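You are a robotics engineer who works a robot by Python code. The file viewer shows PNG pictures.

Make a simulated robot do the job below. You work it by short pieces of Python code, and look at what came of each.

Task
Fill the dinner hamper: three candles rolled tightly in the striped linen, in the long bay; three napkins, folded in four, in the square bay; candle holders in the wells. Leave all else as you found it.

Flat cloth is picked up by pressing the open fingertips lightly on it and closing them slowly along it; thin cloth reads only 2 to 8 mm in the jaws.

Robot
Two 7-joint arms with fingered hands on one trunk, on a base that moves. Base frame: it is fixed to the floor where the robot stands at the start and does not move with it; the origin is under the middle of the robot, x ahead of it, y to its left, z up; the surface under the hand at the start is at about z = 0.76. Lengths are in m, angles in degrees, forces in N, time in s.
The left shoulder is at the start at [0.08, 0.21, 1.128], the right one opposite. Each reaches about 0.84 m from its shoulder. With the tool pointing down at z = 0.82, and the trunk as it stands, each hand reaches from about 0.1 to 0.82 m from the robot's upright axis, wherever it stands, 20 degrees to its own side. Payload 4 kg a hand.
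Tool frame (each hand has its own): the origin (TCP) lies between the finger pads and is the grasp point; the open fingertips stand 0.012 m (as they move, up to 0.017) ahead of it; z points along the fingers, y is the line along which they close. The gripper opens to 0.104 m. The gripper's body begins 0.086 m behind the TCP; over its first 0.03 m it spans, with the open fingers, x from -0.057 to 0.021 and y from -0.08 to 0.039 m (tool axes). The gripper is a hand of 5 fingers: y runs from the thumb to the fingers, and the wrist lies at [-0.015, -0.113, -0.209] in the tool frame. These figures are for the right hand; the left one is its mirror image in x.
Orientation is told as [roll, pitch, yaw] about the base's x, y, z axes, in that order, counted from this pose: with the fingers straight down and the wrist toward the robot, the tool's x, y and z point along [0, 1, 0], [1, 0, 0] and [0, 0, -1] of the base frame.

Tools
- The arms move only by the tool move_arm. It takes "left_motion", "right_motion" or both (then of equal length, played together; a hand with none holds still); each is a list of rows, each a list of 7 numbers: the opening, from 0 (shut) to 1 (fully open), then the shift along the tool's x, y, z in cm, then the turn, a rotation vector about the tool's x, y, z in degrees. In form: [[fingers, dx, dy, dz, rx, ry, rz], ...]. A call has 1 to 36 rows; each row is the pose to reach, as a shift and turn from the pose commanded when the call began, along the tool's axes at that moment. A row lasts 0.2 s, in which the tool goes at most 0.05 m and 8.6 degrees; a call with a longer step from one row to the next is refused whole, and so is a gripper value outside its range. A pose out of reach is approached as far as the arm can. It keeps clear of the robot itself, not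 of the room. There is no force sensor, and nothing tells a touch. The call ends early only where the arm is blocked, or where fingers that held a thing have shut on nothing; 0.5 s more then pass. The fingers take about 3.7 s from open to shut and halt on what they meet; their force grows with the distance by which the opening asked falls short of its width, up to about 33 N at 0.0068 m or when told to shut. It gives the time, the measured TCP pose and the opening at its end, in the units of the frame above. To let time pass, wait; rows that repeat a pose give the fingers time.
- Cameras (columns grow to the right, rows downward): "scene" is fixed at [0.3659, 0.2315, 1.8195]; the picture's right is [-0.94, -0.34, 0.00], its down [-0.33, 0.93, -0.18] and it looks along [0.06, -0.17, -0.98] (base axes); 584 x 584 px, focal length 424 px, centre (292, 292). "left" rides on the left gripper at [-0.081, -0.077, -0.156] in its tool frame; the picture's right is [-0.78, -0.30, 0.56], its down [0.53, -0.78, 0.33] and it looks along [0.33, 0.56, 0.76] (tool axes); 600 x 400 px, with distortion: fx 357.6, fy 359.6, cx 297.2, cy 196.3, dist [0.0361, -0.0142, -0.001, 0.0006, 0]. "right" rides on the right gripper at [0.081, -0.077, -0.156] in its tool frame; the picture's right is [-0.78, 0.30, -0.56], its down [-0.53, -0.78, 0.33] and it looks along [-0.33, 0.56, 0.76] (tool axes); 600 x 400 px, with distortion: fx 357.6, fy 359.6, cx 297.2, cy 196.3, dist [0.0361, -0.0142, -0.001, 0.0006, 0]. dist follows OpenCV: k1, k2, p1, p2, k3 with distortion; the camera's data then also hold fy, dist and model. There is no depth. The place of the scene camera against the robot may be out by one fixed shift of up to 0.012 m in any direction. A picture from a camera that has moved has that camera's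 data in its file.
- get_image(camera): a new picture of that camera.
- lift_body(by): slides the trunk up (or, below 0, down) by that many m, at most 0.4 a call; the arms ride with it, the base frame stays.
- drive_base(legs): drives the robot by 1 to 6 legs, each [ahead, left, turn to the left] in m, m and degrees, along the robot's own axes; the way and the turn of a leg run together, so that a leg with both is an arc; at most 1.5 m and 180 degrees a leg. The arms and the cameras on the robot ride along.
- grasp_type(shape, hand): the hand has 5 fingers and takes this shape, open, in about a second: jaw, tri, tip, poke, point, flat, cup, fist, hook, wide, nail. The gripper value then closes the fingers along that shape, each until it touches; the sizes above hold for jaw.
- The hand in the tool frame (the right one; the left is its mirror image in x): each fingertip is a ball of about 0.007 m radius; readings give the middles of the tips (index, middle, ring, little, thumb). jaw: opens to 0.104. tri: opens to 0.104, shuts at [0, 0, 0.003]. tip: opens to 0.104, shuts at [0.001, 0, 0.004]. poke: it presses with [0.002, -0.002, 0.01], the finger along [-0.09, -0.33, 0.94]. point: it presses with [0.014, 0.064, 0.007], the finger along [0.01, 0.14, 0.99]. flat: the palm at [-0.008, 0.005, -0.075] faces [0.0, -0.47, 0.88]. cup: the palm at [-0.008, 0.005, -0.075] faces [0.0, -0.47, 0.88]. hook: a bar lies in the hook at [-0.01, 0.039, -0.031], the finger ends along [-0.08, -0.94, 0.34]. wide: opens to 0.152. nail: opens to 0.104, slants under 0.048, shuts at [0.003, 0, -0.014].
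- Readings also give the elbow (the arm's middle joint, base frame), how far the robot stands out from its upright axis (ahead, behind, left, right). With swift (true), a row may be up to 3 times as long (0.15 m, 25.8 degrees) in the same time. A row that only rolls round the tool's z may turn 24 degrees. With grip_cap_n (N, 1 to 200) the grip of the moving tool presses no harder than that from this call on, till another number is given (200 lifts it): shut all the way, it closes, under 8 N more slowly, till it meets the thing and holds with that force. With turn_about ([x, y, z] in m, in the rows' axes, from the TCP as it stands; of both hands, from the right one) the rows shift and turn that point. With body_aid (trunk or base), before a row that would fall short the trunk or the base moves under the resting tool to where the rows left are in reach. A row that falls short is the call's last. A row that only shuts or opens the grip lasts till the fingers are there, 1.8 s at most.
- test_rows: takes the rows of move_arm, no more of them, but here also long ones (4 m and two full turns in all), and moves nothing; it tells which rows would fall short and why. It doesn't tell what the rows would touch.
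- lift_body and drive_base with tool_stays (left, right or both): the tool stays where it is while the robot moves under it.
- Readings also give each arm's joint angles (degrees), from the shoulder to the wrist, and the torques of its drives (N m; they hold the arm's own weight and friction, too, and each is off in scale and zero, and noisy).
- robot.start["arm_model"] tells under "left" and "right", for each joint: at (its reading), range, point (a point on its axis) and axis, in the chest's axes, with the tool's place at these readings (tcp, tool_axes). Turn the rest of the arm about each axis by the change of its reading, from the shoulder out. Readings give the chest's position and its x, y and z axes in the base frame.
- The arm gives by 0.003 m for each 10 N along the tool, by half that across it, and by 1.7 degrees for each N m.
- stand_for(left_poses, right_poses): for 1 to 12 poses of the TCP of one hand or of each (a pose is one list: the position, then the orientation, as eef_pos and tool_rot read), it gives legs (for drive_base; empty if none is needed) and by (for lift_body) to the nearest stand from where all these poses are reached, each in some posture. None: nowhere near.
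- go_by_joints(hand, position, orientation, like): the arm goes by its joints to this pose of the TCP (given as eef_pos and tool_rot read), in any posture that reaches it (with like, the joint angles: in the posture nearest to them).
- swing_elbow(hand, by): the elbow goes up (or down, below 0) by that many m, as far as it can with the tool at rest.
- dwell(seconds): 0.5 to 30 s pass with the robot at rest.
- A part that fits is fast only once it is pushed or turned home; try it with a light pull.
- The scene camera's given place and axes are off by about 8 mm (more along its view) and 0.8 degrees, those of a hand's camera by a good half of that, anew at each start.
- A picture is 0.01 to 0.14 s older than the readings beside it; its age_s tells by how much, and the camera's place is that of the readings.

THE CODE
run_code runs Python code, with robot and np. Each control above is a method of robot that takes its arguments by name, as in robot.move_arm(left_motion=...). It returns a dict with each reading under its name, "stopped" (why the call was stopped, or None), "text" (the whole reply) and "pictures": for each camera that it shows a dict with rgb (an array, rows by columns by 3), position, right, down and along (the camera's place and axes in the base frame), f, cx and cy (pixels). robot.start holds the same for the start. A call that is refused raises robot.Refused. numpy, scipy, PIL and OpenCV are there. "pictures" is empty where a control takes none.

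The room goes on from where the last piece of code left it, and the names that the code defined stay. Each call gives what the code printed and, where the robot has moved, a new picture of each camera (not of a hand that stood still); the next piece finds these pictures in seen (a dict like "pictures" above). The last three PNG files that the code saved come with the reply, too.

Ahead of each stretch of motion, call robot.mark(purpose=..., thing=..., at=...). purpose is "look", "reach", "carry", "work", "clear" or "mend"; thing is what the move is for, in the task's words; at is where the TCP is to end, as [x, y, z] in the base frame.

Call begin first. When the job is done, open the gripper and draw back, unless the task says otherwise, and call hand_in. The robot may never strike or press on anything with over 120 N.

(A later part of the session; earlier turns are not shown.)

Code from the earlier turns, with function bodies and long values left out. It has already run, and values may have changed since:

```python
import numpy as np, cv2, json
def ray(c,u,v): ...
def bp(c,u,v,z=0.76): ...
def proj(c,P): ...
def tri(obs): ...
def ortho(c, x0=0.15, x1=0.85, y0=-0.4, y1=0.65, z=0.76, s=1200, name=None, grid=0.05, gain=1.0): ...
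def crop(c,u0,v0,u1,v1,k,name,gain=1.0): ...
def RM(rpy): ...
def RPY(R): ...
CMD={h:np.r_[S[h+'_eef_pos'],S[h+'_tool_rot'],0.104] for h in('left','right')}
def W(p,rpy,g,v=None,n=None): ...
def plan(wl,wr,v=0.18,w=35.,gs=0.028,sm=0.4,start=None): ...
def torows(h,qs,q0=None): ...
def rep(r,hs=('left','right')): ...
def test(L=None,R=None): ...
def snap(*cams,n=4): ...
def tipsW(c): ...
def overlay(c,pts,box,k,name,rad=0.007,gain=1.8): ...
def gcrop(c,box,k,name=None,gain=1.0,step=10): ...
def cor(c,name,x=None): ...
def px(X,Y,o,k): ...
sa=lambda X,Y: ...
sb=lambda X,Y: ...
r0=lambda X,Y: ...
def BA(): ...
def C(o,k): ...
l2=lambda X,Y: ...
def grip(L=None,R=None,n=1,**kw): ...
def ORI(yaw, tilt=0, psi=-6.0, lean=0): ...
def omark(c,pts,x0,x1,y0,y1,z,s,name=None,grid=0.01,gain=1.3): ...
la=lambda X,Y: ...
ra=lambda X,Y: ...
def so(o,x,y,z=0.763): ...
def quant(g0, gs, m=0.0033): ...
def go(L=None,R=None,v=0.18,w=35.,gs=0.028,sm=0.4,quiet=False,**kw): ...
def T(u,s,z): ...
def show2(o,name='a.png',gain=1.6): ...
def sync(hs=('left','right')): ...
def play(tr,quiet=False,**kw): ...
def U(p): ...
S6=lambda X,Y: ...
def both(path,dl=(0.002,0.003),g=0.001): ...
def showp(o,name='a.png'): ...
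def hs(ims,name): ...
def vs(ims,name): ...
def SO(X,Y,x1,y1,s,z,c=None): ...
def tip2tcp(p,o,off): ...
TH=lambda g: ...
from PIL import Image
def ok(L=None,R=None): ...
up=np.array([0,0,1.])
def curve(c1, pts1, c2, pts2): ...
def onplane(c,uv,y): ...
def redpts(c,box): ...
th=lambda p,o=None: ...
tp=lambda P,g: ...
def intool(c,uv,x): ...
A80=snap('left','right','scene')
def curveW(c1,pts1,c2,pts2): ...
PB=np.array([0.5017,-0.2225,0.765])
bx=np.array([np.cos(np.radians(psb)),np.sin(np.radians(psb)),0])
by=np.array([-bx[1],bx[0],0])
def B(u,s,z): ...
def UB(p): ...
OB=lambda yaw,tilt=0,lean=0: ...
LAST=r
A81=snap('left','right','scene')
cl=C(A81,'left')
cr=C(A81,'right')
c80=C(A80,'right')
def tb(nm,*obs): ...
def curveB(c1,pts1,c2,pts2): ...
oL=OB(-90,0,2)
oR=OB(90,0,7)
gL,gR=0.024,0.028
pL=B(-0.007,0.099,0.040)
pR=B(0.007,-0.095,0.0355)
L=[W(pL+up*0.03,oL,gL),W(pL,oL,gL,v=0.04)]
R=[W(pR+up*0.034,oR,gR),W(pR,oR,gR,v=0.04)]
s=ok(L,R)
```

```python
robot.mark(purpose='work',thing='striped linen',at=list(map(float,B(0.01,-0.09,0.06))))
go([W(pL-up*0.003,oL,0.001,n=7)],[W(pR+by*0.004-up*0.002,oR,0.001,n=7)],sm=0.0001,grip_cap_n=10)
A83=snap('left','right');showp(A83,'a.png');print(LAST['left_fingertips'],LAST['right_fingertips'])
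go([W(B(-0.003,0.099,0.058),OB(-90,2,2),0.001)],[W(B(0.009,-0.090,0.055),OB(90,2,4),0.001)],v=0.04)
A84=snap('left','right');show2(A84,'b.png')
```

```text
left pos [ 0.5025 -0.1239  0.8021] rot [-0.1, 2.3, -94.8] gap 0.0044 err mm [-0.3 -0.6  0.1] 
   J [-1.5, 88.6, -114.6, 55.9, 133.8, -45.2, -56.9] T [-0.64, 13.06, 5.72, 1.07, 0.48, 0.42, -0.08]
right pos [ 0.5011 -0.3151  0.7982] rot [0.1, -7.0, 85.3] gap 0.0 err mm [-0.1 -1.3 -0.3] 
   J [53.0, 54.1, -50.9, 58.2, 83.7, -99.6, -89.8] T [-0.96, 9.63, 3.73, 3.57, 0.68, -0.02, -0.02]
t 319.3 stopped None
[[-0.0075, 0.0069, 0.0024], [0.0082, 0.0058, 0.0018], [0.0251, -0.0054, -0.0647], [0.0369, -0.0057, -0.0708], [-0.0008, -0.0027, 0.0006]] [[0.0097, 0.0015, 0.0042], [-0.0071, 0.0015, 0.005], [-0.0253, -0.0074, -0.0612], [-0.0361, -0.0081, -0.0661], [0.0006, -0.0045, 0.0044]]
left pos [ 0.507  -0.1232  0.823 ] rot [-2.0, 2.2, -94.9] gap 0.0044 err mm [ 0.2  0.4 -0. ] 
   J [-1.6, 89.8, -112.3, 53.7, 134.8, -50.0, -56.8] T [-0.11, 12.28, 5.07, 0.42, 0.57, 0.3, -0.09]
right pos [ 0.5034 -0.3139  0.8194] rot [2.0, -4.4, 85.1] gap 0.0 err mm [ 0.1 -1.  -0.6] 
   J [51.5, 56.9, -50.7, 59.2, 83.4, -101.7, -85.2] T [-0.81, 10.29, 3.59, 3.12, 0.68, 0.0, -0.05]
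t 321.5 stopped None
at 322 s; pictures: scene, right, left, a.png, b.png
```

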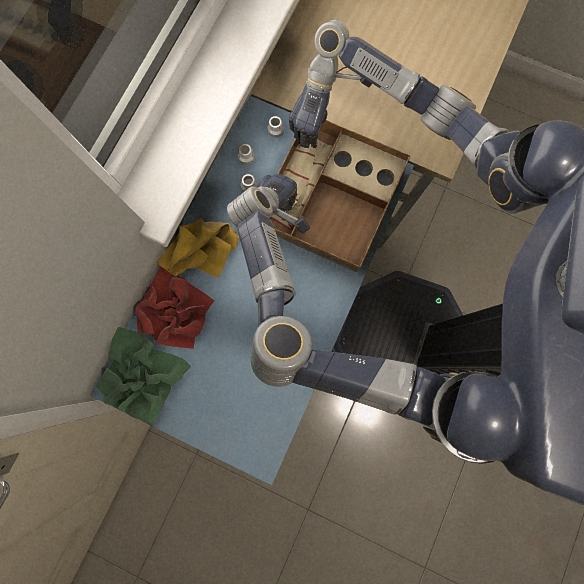

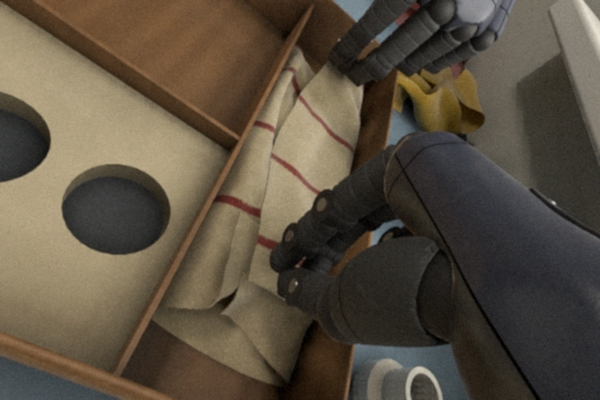

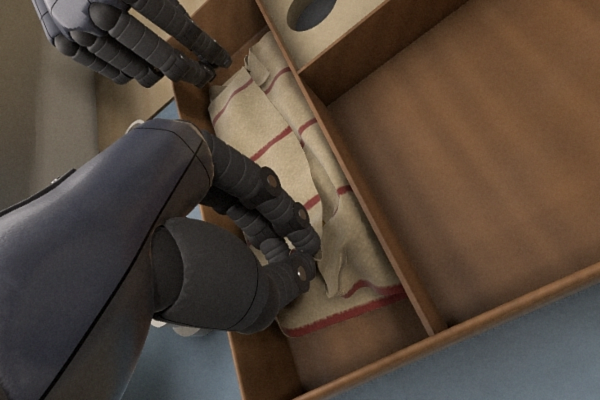

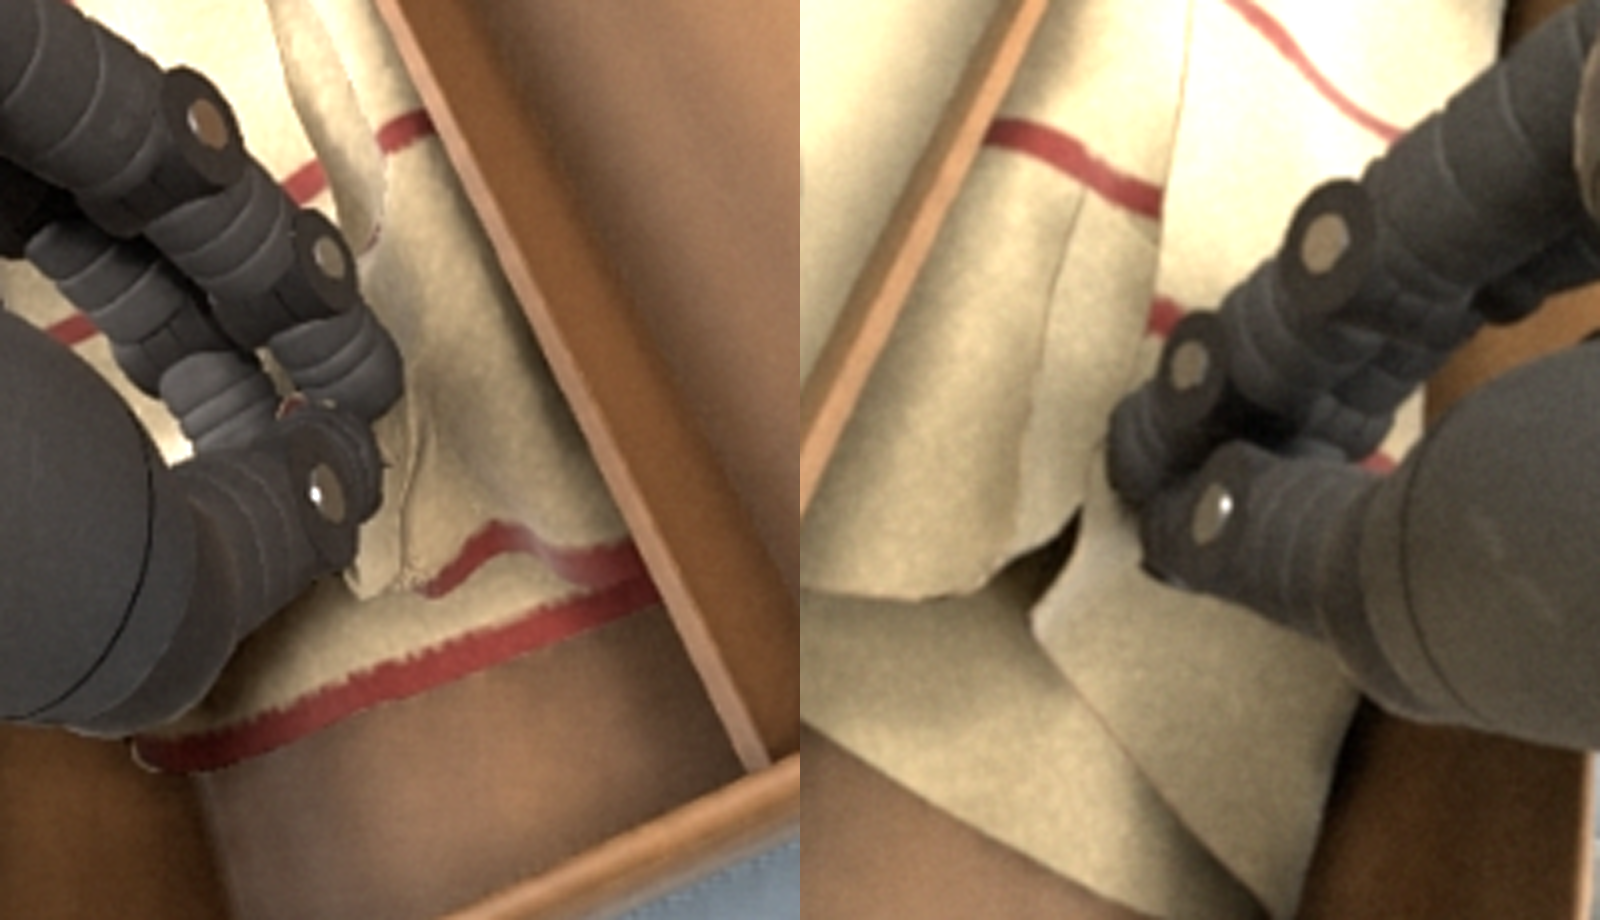

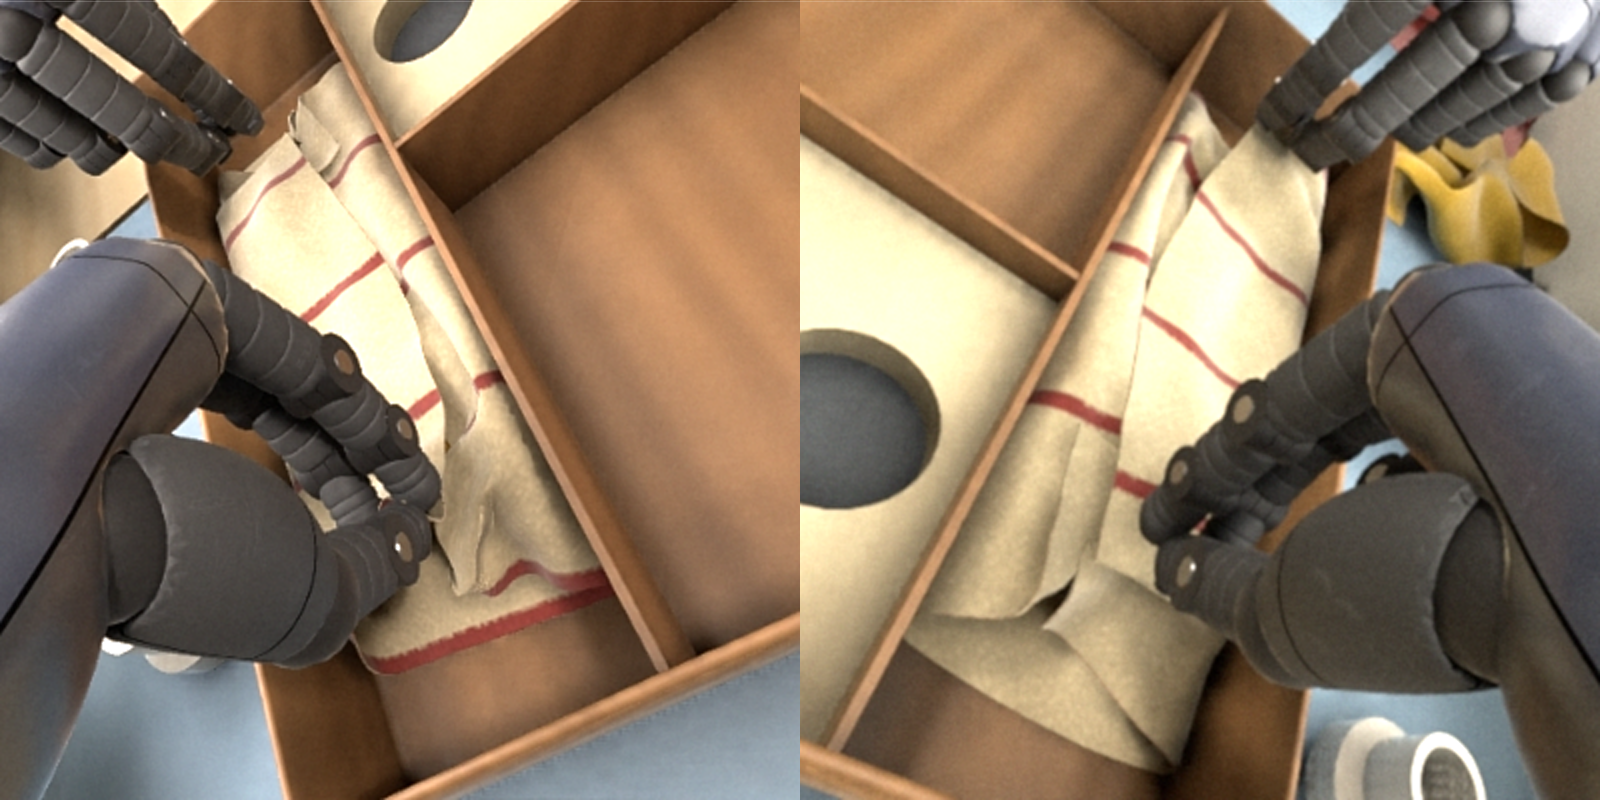

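```python
L=[W(B(0.016,0.100,0.068),OB(-90,5,0),0.001),W(B(0.036,0.102,0.072),OB(-90,8,-2),0.001)]
R=[W(B(0.0,-0.075,0.085),OB(55,0,2),0.02),W(B(-0.012,-0.045,0.088),OB(12,0,0),0.022)]
s=ok(L,R);print(s)
if s=='OK':
    robot.mark(purpose='work',thing='striped linen',at=list(map(float,B(0.036,0.102,0.072))))
    go(L,R,v=0.08,w=38)
    A85=snap('left','right','scene');show2(A85,'a.png',1.5)
```

```text
OK
left pos [ 0.5463 -0.1235  0.8365] rot [-8.1, -1.7, -94.6] gap 0.0044 err mm [ 0.4  0.3 -0.5] 
   J [-7.4, 84.2, -102.4, 31.1, 137.1, -66.2, -66.1] T [-0.51, 14.85, 3.86, 1.43, 0.67, 0.31, -0.02]
right pos [ 0.4857 -0.2668  0.8528] rot [0.2, -0.2, 7.3] gap 0.0216 err mm [-0.4 -0.4 -0.2] 
   J [61.1, 35.4, -57.0, 110.2, 32.8, -88.1, 5.1] T [-0.6, 6.6, 3.27, 3.28, -0.02, 0.71, -0.09]
t 324.6 stopped None
at 325 s; pictures: scene, right, left, a.png
```

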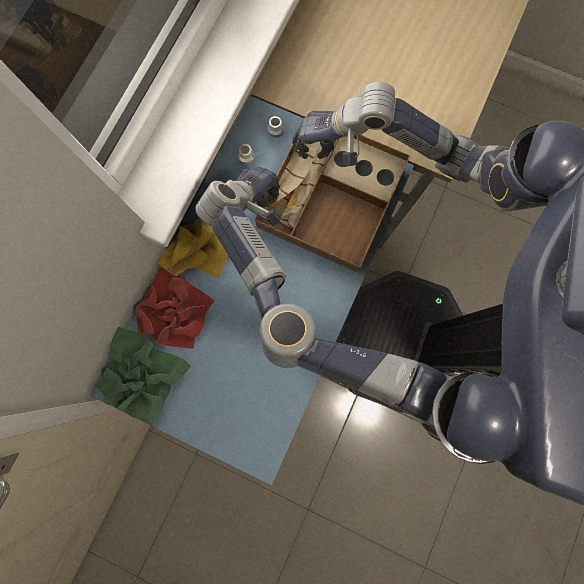

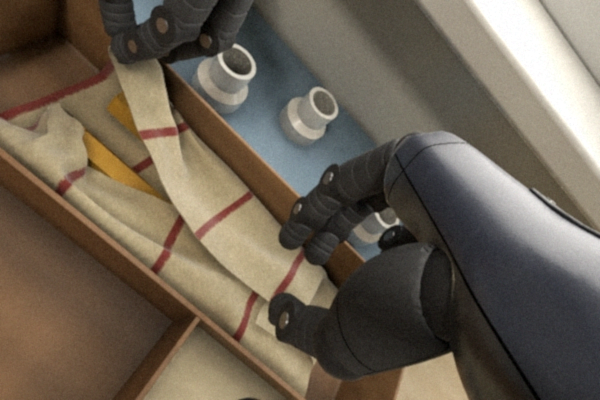

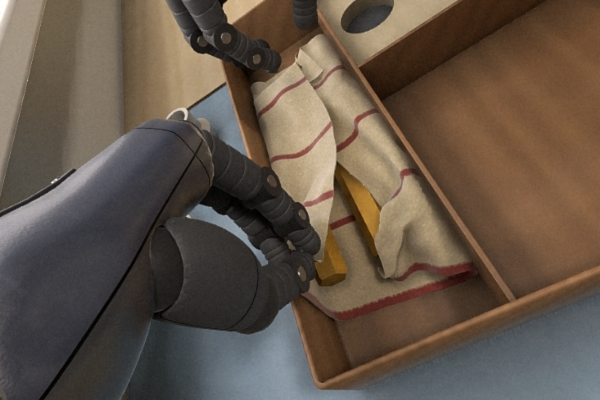

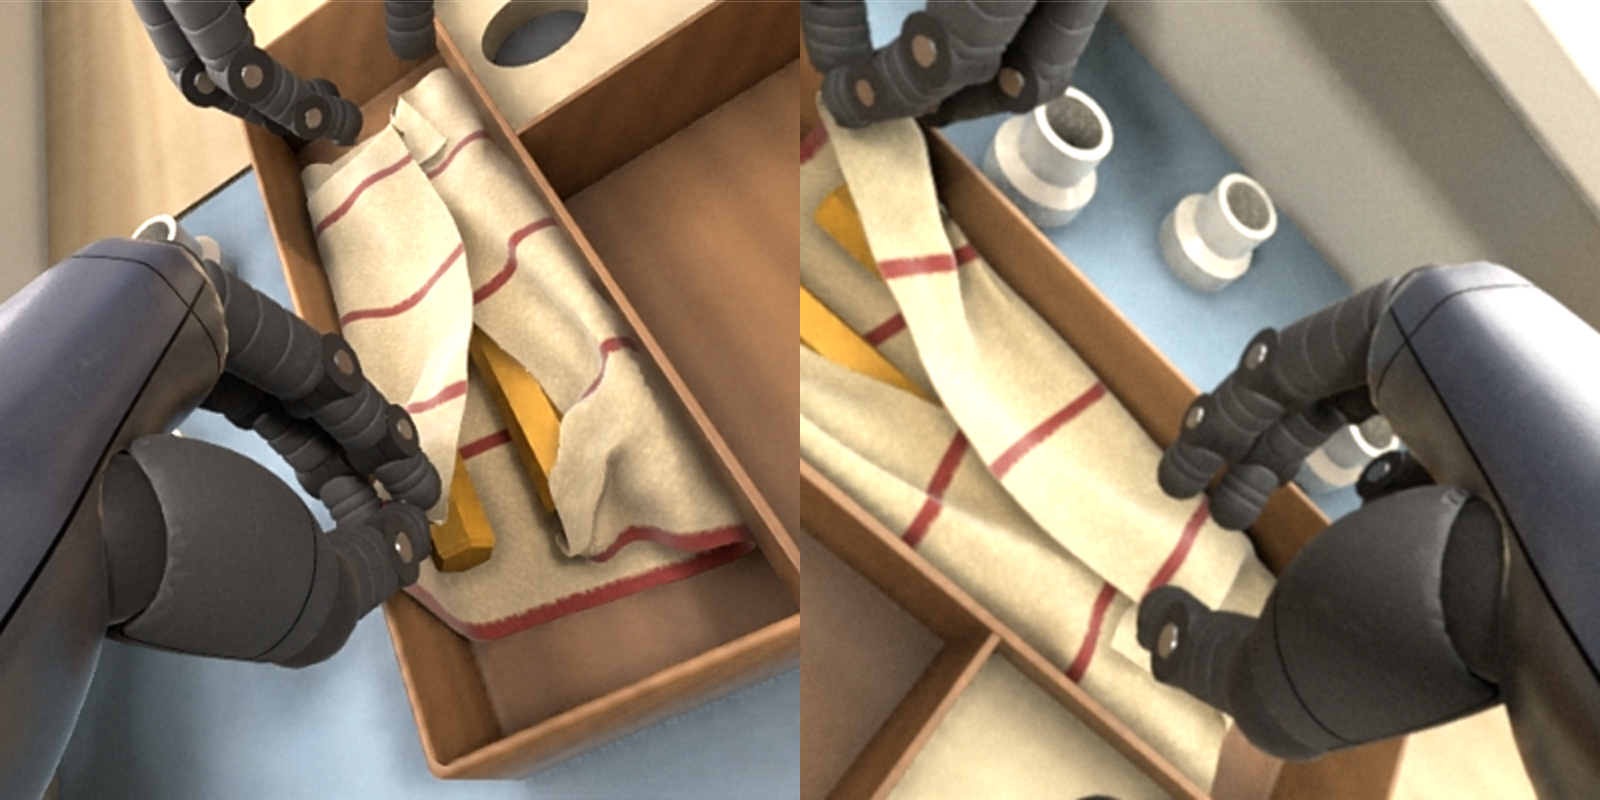

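```python
cl=C(A85,'left');cr=C(A85,'right')
hs([gcrop(A85['left'],(280,90,490,340),4,None,1.6,10),gcrop(A85['right'],(0,60,230,290),4,None,1.3,10)],'a.png')
def orthoB(c,z,k=4000,gain=1.4,u0=-0.075,u1=0.075,s0=-0.17,s1=0.17):
    us=u1-np.arange(int((u1-u0)*k))/k;ss=s1-np.arange(int((s1-s0)*k))/k
    S,Uu=np.meshgrid(ss,us);P=PB+Uu[...,None]*bx+S[...,None]*by+np.array([0,0,z])
    q=np.array(proj(c,P.reshape(-1,3))).reshape(*S.shape,2).astype(np.float32)
    im=cv2.remap(np.clip(c['rgb']*float(gain),0,255).astype(np.uint8),q[...,0],q[...,1],cv2.INTER_CUBIC)
    ov=im.copy()
    for u in np.arange(np.ceil(u0*100),u1*100): y=int((u1-u/100)*k);cv2.line(ov,(0,y),(im.shape[1],y),(255,255,255),1)
    for s in np.arange(np.ceil(s0*100),s1*100): x=int((s1-s/100)*k);cv2.line(ov,(x,0),(x,im.shape[0]),(255,255,255),1)
    im=cv2.addWeighted(ov,.18,im,.82,0)
    for u in np.arange(np.ceil(u0*100),u1*100): cv2.putText(im,'%d'%(u*10),(2,int((u1-u/100)*k)+4),0,.4,(0,255,255),1)
    for s in np.arange(np.ceil(s0*100),s1*100): cv2.putText(im,'%d'%(s*10),(int((s1-s/100)*k)-10,12),0,.35,(0,255,255),1)
    return im
vs([orthoB(cl,0.0215),orthoB(cr,0.0215)],'b.png')
```

```text
at 325 s; pictures: a.png, b.png
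```

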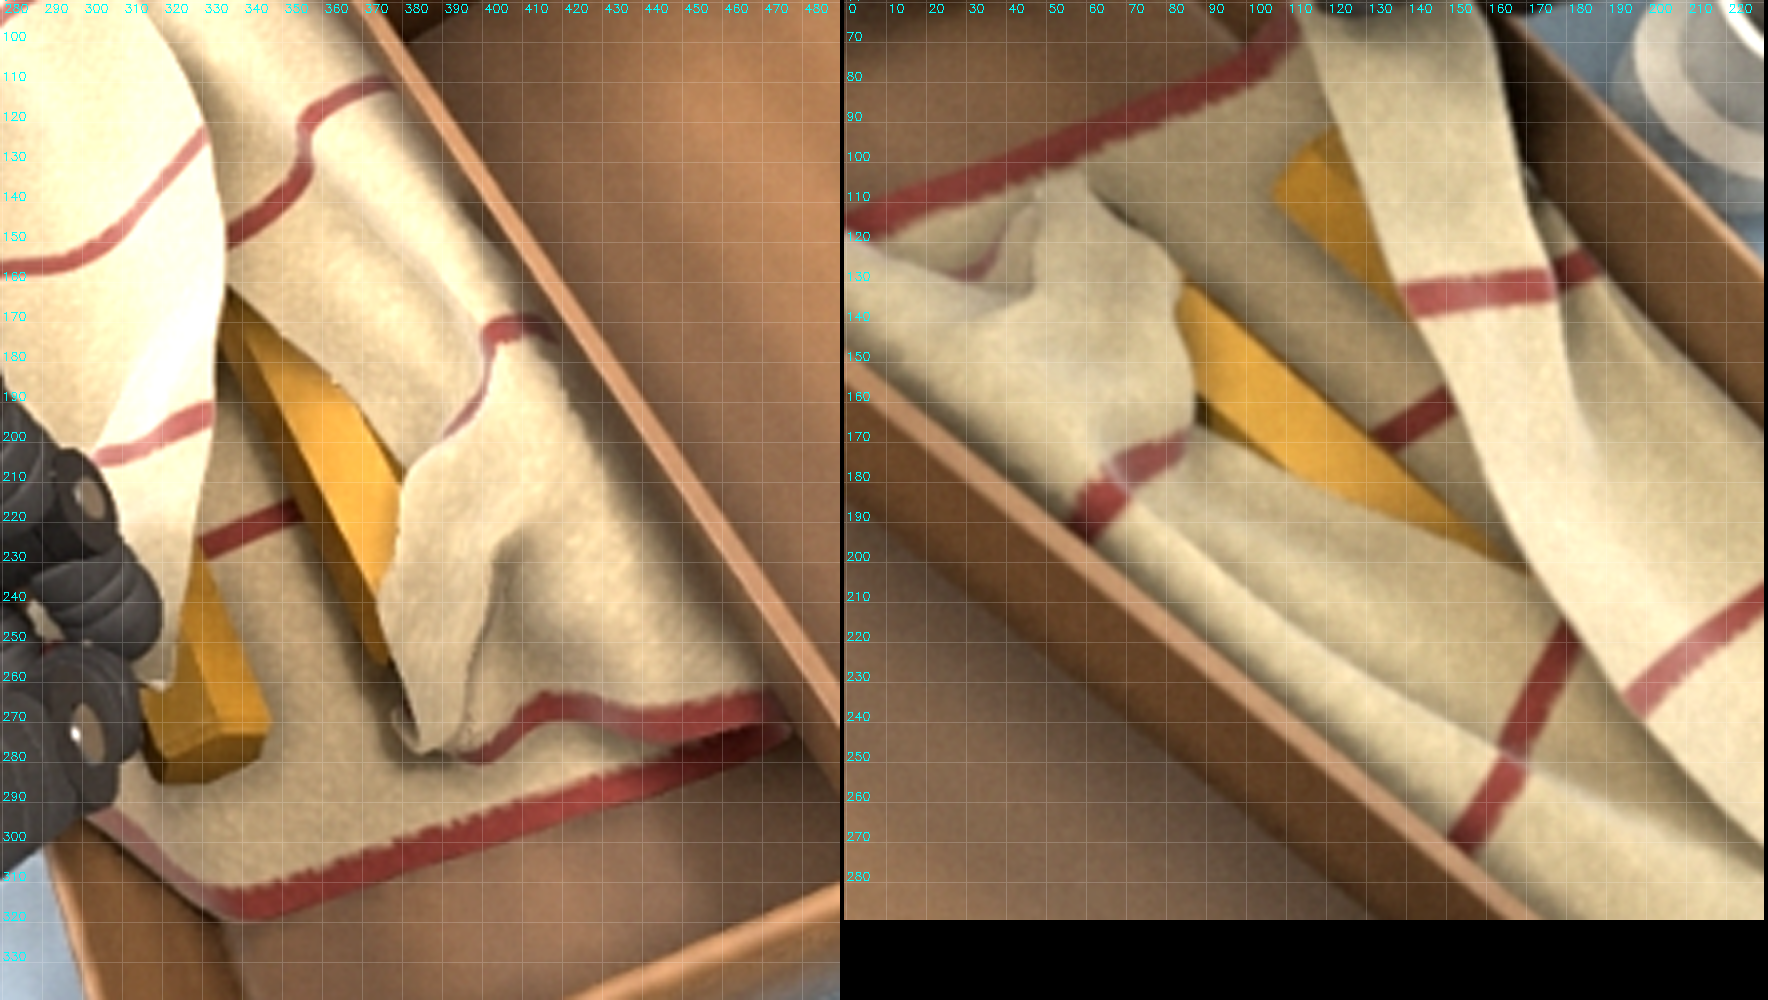

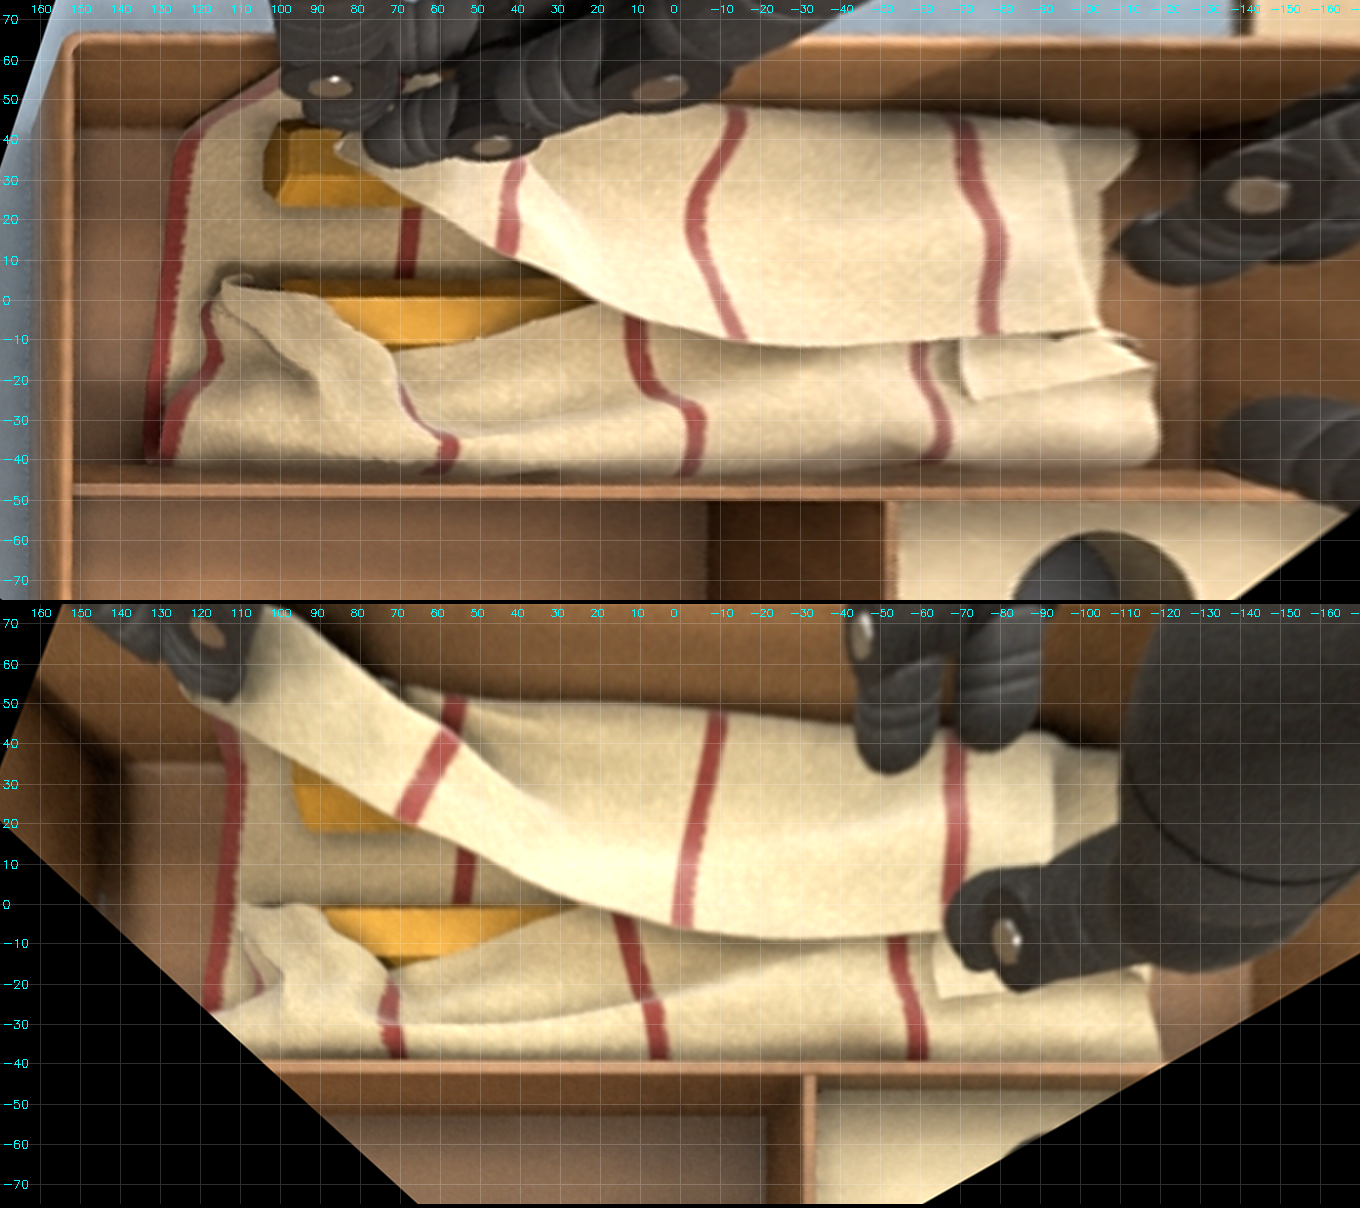

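```python
g=0.056;of=OB(0,0,12)
fi=lambda u,s,z,o=None: tip2tcp(B(u,s,z),of if o is None else o,np.array([0,g/2+0.007,0.0045]))
oLh=OB(-90,8,-15);pLh=B(0.036,0.104,0.073)
R=[W(fi(-0.036,0.045,0.075),of,g),W(fi(-0.0365,0.055,0.055),of,g),W(fi(-0.0365,0.057,0.0340),of,g,v=0.04),W(fi(-0.02,0.057,0.0338),of,g,v=0.035),W(fi(0.002,0.057,0.0338),of,g,v=0.035)]
L=[W(pLh,oLh,0.001)]*5
s=ok(L,R);print(s)
if s=='OK':
    robot.mark(purpose='work',thing='striped linen',at=list(map(float,fi(0.002,0.057,0.034))))
    go(L[:3],R[:3],v=0.09,sm=0.3)
    A86=snap('left','right')
    go(None,R[3:],v=0.035,sm=0.2)
    A87=snap('left','right');show2(A86,'a.png');show2(A87,'b.png')
```

```text
OK
left pos [ 0.5463 -0.1208  0.8382] rot [-8.4, -14.8, -92.5] gap 0.0044 err mm [0.2 1.  0.2] 
   J [0.6, 78.8, -95.0, 37.0, 140.7, -62.0, -73.4] T [-0.19, 14.56, 4.6, 2.32, 0.95, 0.13, -0.05]
right pos [ 0.4347 -0.1611  0.803 ] rot [11.9, -0.2, -4.6] gap 0.0541 err mm [-0.3 -0.3 -0.4] 
   J [66.5, 6.3, -70.0, 120.4, 9.2, -83.6, 16.2] T [-0.72, 1.8, 0.69, 4.34, -0.08, 0.77, -0.09]
t 327.4 stopped None
right pos [ 0.4732 -0.1641  0.8029] rot [11.9, -0.1, -4.6] gap 0.0541 err mm [-0.2 -0.2 -0.3] 
   J [56.6, 19.2, -65.4, 113.0, 15.5, -81.0, 25.6] T [-0.62, 3.86, 2.15, 4.48, -0.15, 0.8, -0.07]
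t 329.1 stopped None
at 329 s; pictures: scene, right, left, a.png, b.png
```

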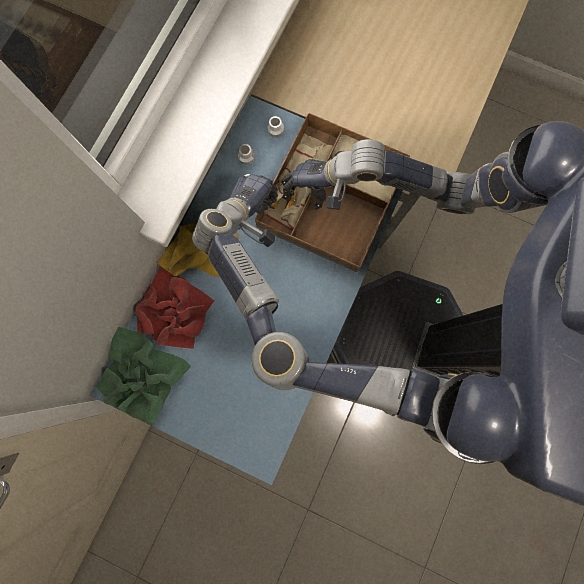

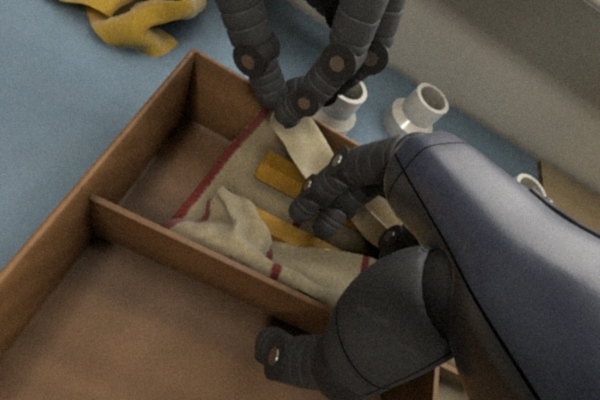

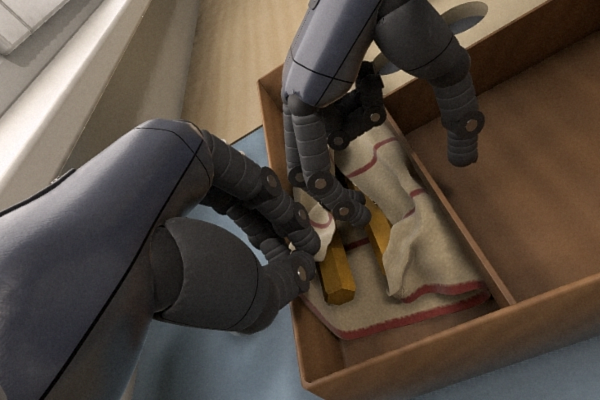

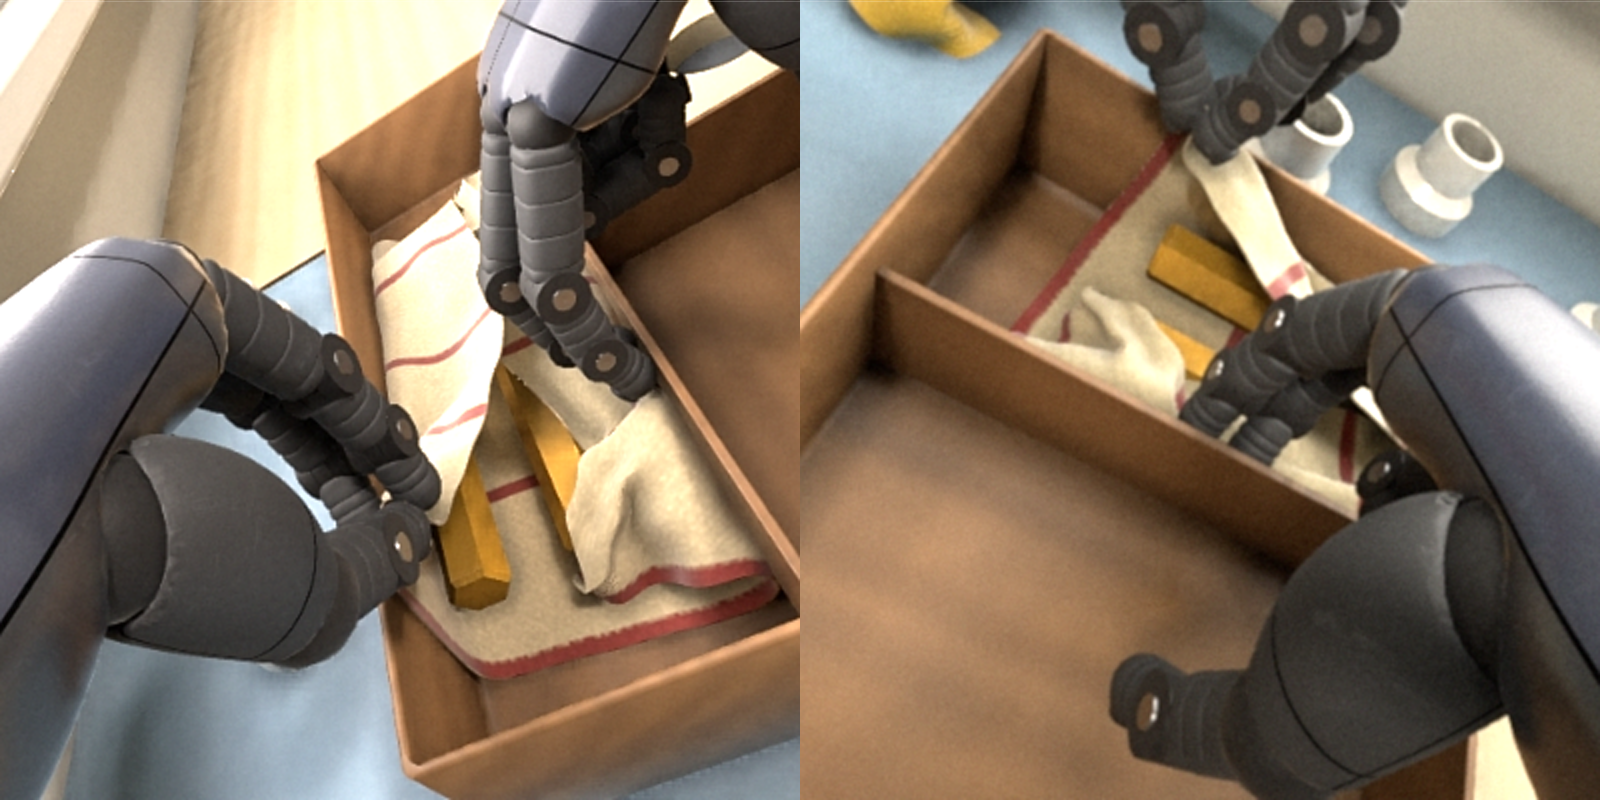

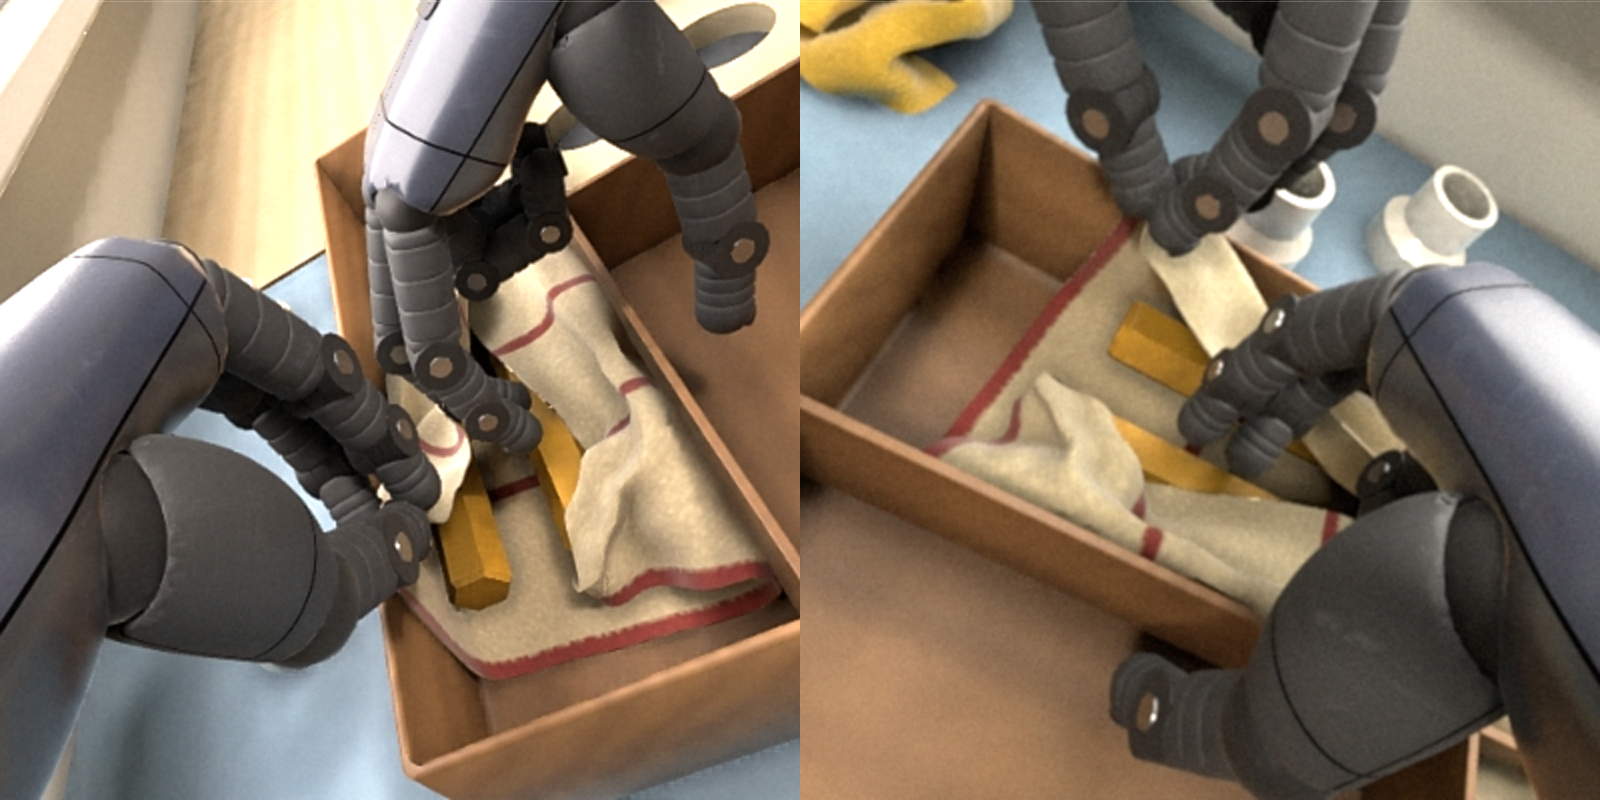

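```python
import inspect
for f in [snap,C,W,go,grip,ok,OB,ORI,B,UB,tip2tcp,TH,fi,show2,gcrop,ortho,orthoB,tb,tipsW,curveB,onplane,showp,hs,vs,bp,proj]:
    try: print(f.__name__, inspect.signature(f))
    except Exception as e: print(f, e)
print(CMD)
A88=snap()
print(A88.keys())
show2(A88,'s88.png',1.0)
```

```text
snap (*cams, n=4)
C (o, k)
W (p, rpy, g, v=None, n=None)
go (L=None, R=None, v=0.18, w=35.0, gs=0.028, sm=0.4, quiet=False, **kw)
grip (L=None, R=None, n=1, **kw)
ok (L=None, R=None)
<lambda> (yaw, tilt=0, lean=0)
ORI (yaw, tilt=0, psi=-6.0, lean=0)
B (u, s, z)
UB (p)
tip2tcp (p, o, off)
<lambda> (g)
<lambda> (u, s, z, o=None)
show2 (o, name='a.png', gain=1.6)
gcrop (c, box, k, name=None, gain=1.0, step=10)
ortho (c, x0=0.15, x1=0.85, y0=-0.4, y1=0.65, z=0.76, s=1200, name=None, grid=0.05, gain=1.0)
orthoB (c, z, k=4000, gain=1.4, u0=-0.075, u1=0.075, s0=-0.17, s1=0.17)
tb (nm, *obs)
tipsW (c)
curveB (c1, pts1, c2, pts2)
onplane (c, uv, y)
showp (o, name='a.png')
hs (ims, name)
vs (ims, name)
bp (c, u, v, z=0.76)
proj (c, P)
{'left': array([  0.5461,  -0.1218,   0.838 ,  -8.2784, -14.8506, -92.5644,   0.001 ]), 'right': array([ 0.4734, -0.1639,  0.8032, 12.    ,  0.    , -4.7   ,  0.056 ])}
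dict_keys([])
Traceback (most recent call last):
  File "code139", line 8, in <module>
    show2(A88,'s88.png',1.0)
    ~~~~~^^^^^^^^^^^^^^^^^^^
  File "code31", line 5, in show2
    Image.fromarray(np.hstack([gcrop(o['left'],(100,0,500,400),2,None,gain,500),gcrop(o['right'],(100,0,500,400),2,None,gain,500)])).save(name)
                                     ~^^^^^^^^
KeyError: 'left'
at 329 s; pictures: none, as the robot has not moved
```

```python
A88=snap('left','right','scene')
print(A88.keys(), A88['left'].keys())
show2(A88,'s88.png',1.3)
im=orthoB(A88['scene'],0.03)
print(type(im), getattr(im,'shape',None))
Image.fromarray(np.asarray(im)).save('o88.png')
Image.fromarray(A88['scene']['rgb'].astype('uint8')).resize((1168,1168),Image.LANCZOS).save('sc88.png')
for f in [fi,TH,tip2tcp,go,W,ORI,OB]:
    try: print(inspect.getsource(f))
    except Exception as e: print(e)
```

```text
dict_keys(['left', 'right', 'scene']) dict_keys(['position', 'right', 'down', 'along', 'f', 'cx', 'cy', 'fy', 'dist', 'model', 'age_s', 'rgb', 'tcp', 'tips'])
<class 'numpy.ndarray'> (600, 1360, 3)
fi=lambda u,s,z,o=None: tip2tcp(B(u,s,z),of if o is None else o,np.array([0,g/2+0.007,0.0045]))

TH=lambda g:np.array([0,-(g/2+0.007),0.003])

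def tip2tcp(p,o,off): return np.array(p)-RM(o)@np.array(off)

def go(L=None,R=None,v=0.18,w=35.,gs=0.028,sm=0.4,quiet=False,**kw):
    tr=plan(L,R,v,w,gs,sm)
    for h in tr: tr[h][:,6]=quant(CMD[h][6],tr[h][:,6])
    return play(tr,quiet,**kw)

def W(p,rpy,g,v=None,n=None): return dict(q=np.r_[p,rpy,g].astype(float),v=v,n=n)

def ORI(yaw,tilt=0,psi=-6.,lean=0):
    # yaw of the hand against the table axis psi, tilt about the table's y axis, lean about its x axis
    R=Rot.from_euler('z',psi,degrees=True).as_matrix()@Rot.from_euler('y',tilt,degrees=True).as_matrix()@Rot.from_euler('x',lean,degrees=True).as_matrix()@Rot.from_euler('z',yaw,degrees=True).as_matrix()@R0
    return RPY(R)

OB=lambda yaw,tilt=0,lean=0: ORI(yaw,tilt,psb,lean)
at 329 s; pictures: s88.png, o88.png, sc88.png
```

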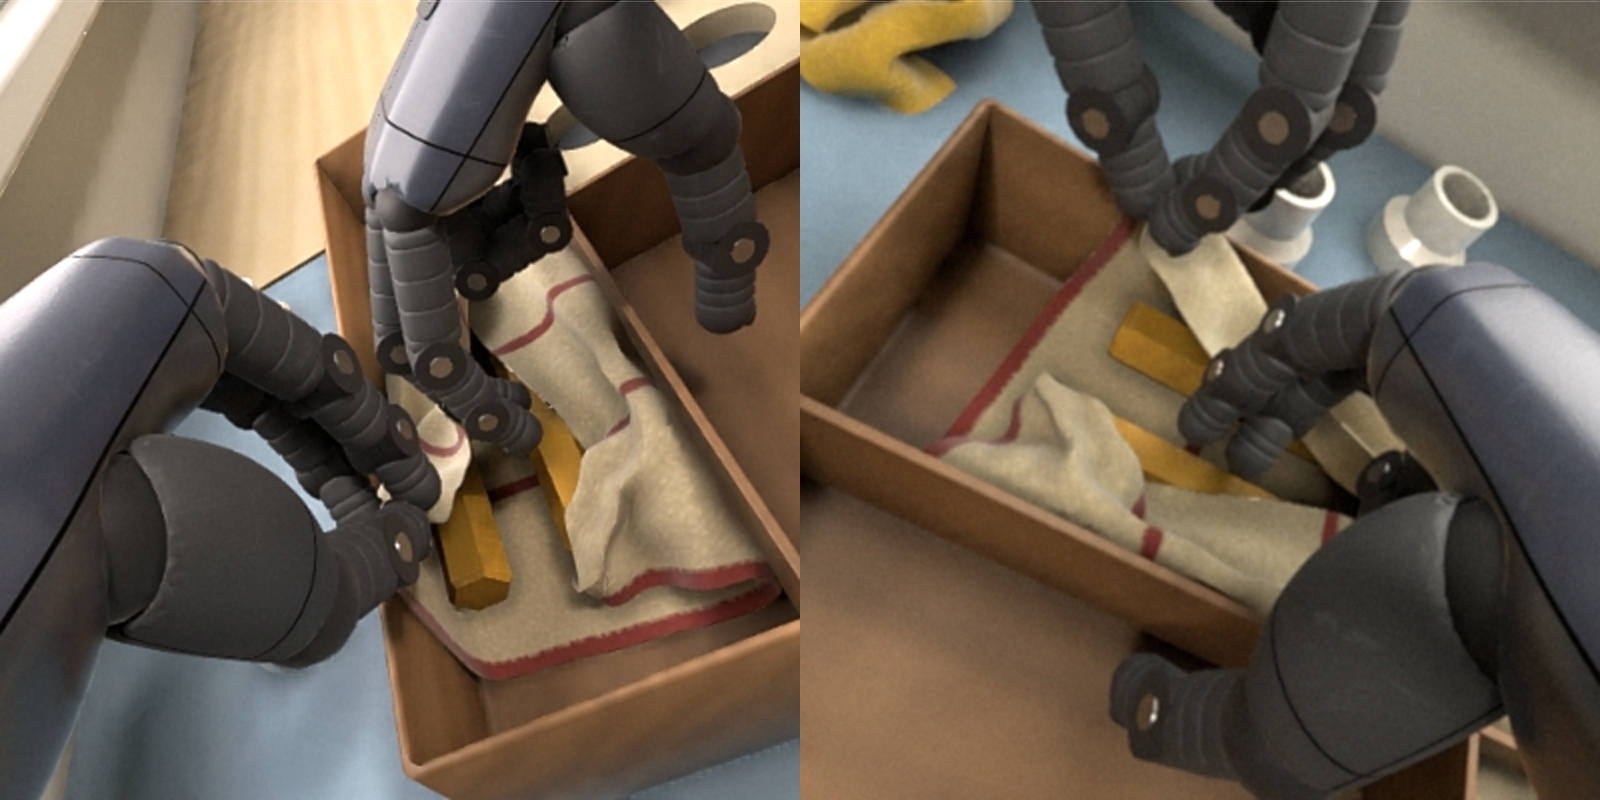

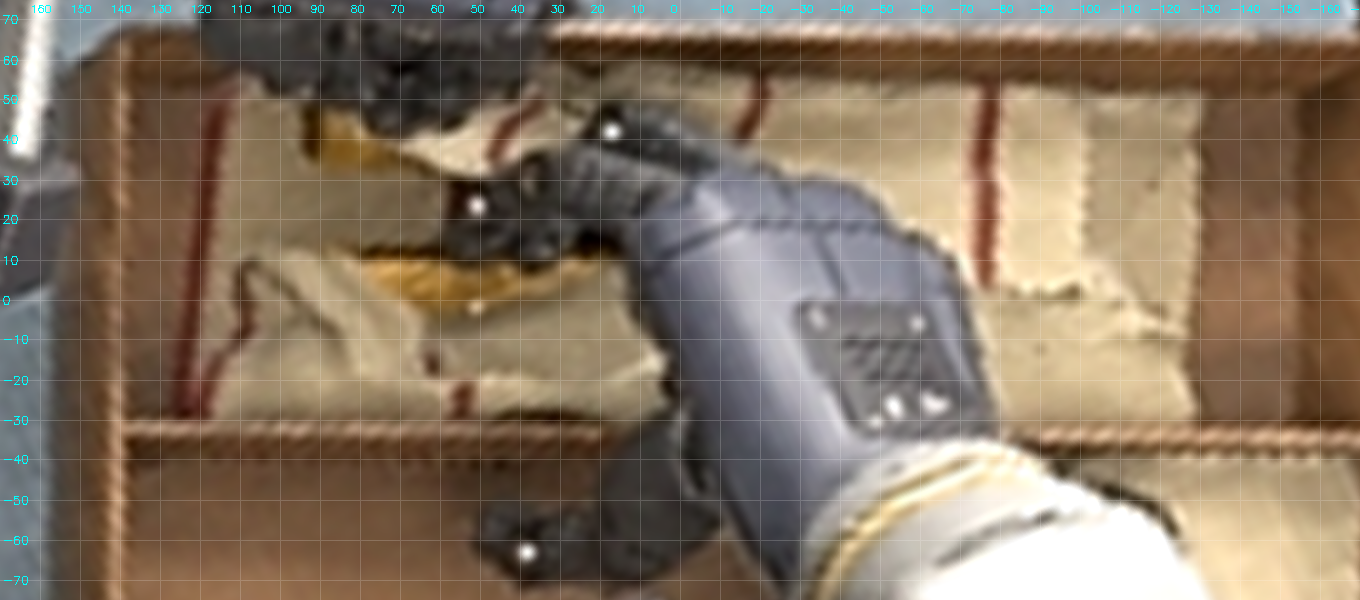

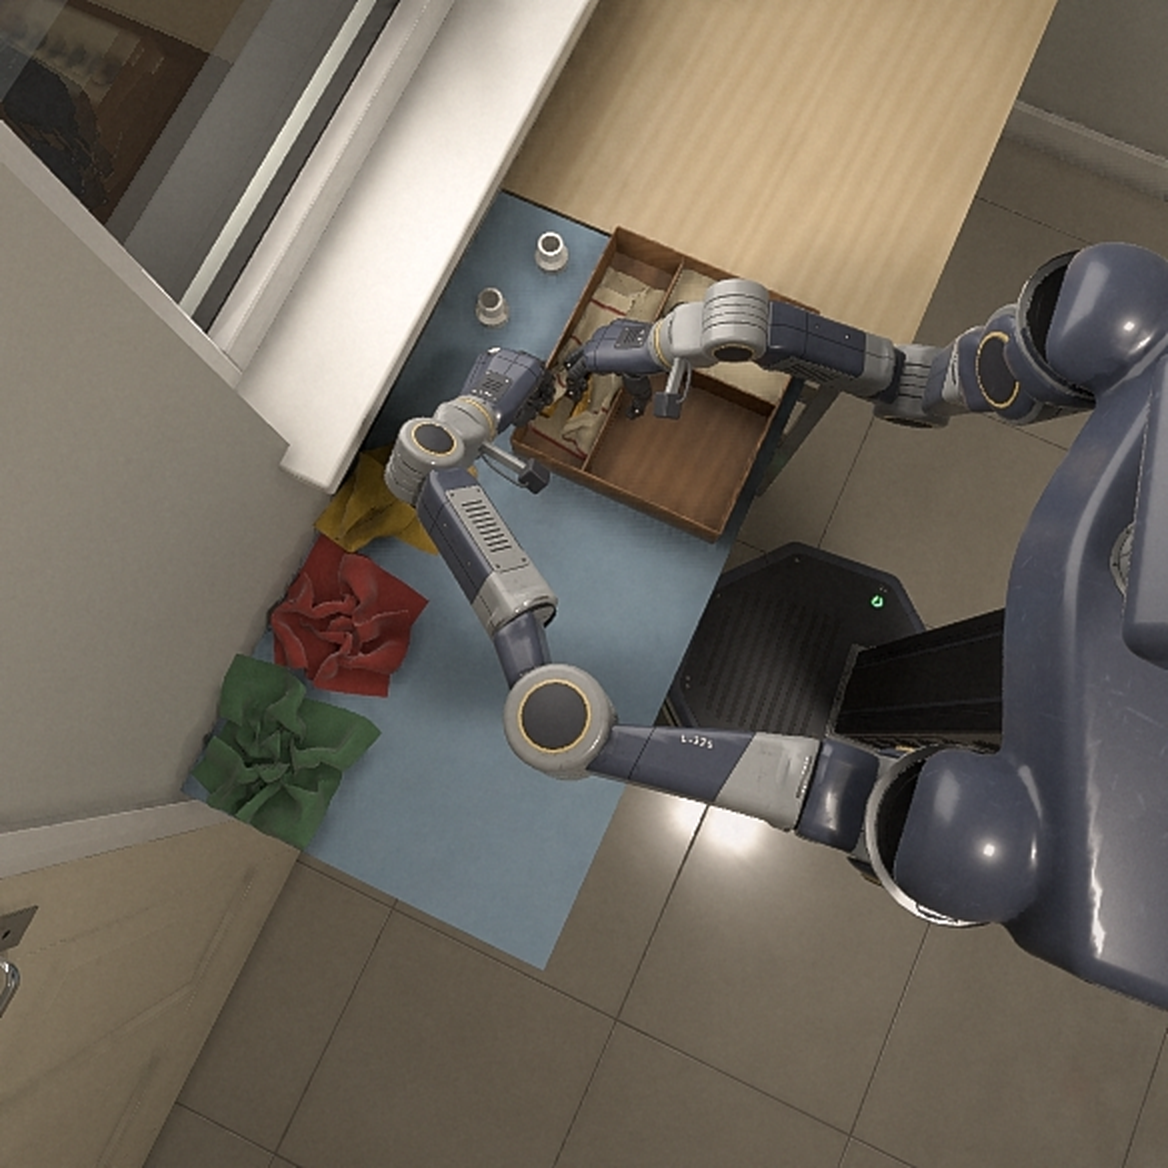

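```python
gcrop(A88['left'],(250,80,520,360),5,'l88.png',1.3,20)
gcrop(A88['right'],(130,60,440,340),5,'r88.png',1.5,20)
for h in ['left','right']:
    print(h, np.round([UB(p) for p in tipsW(A88[h])],4))
```

```text
left [[0.0287 0.0976 0.0737]
 [0.0443 0.0989 0.0718]
 [0.0697 0.1269 0.1302]
 [0.0822 0.1287 0.1342]
 [0.0353 0.1074 0.072 ]]
right [[ 0.0012  0.0659  0.0351]
 [ 0.0021  0.0476  0.0326]
 [-0.0405  0.0201  0.0871]
 [-0.0407  0.0074  0.0913]
 [-0.0692  0.0565  0.0348]]
at 329 s; pictures: l88.png, r88.png
```

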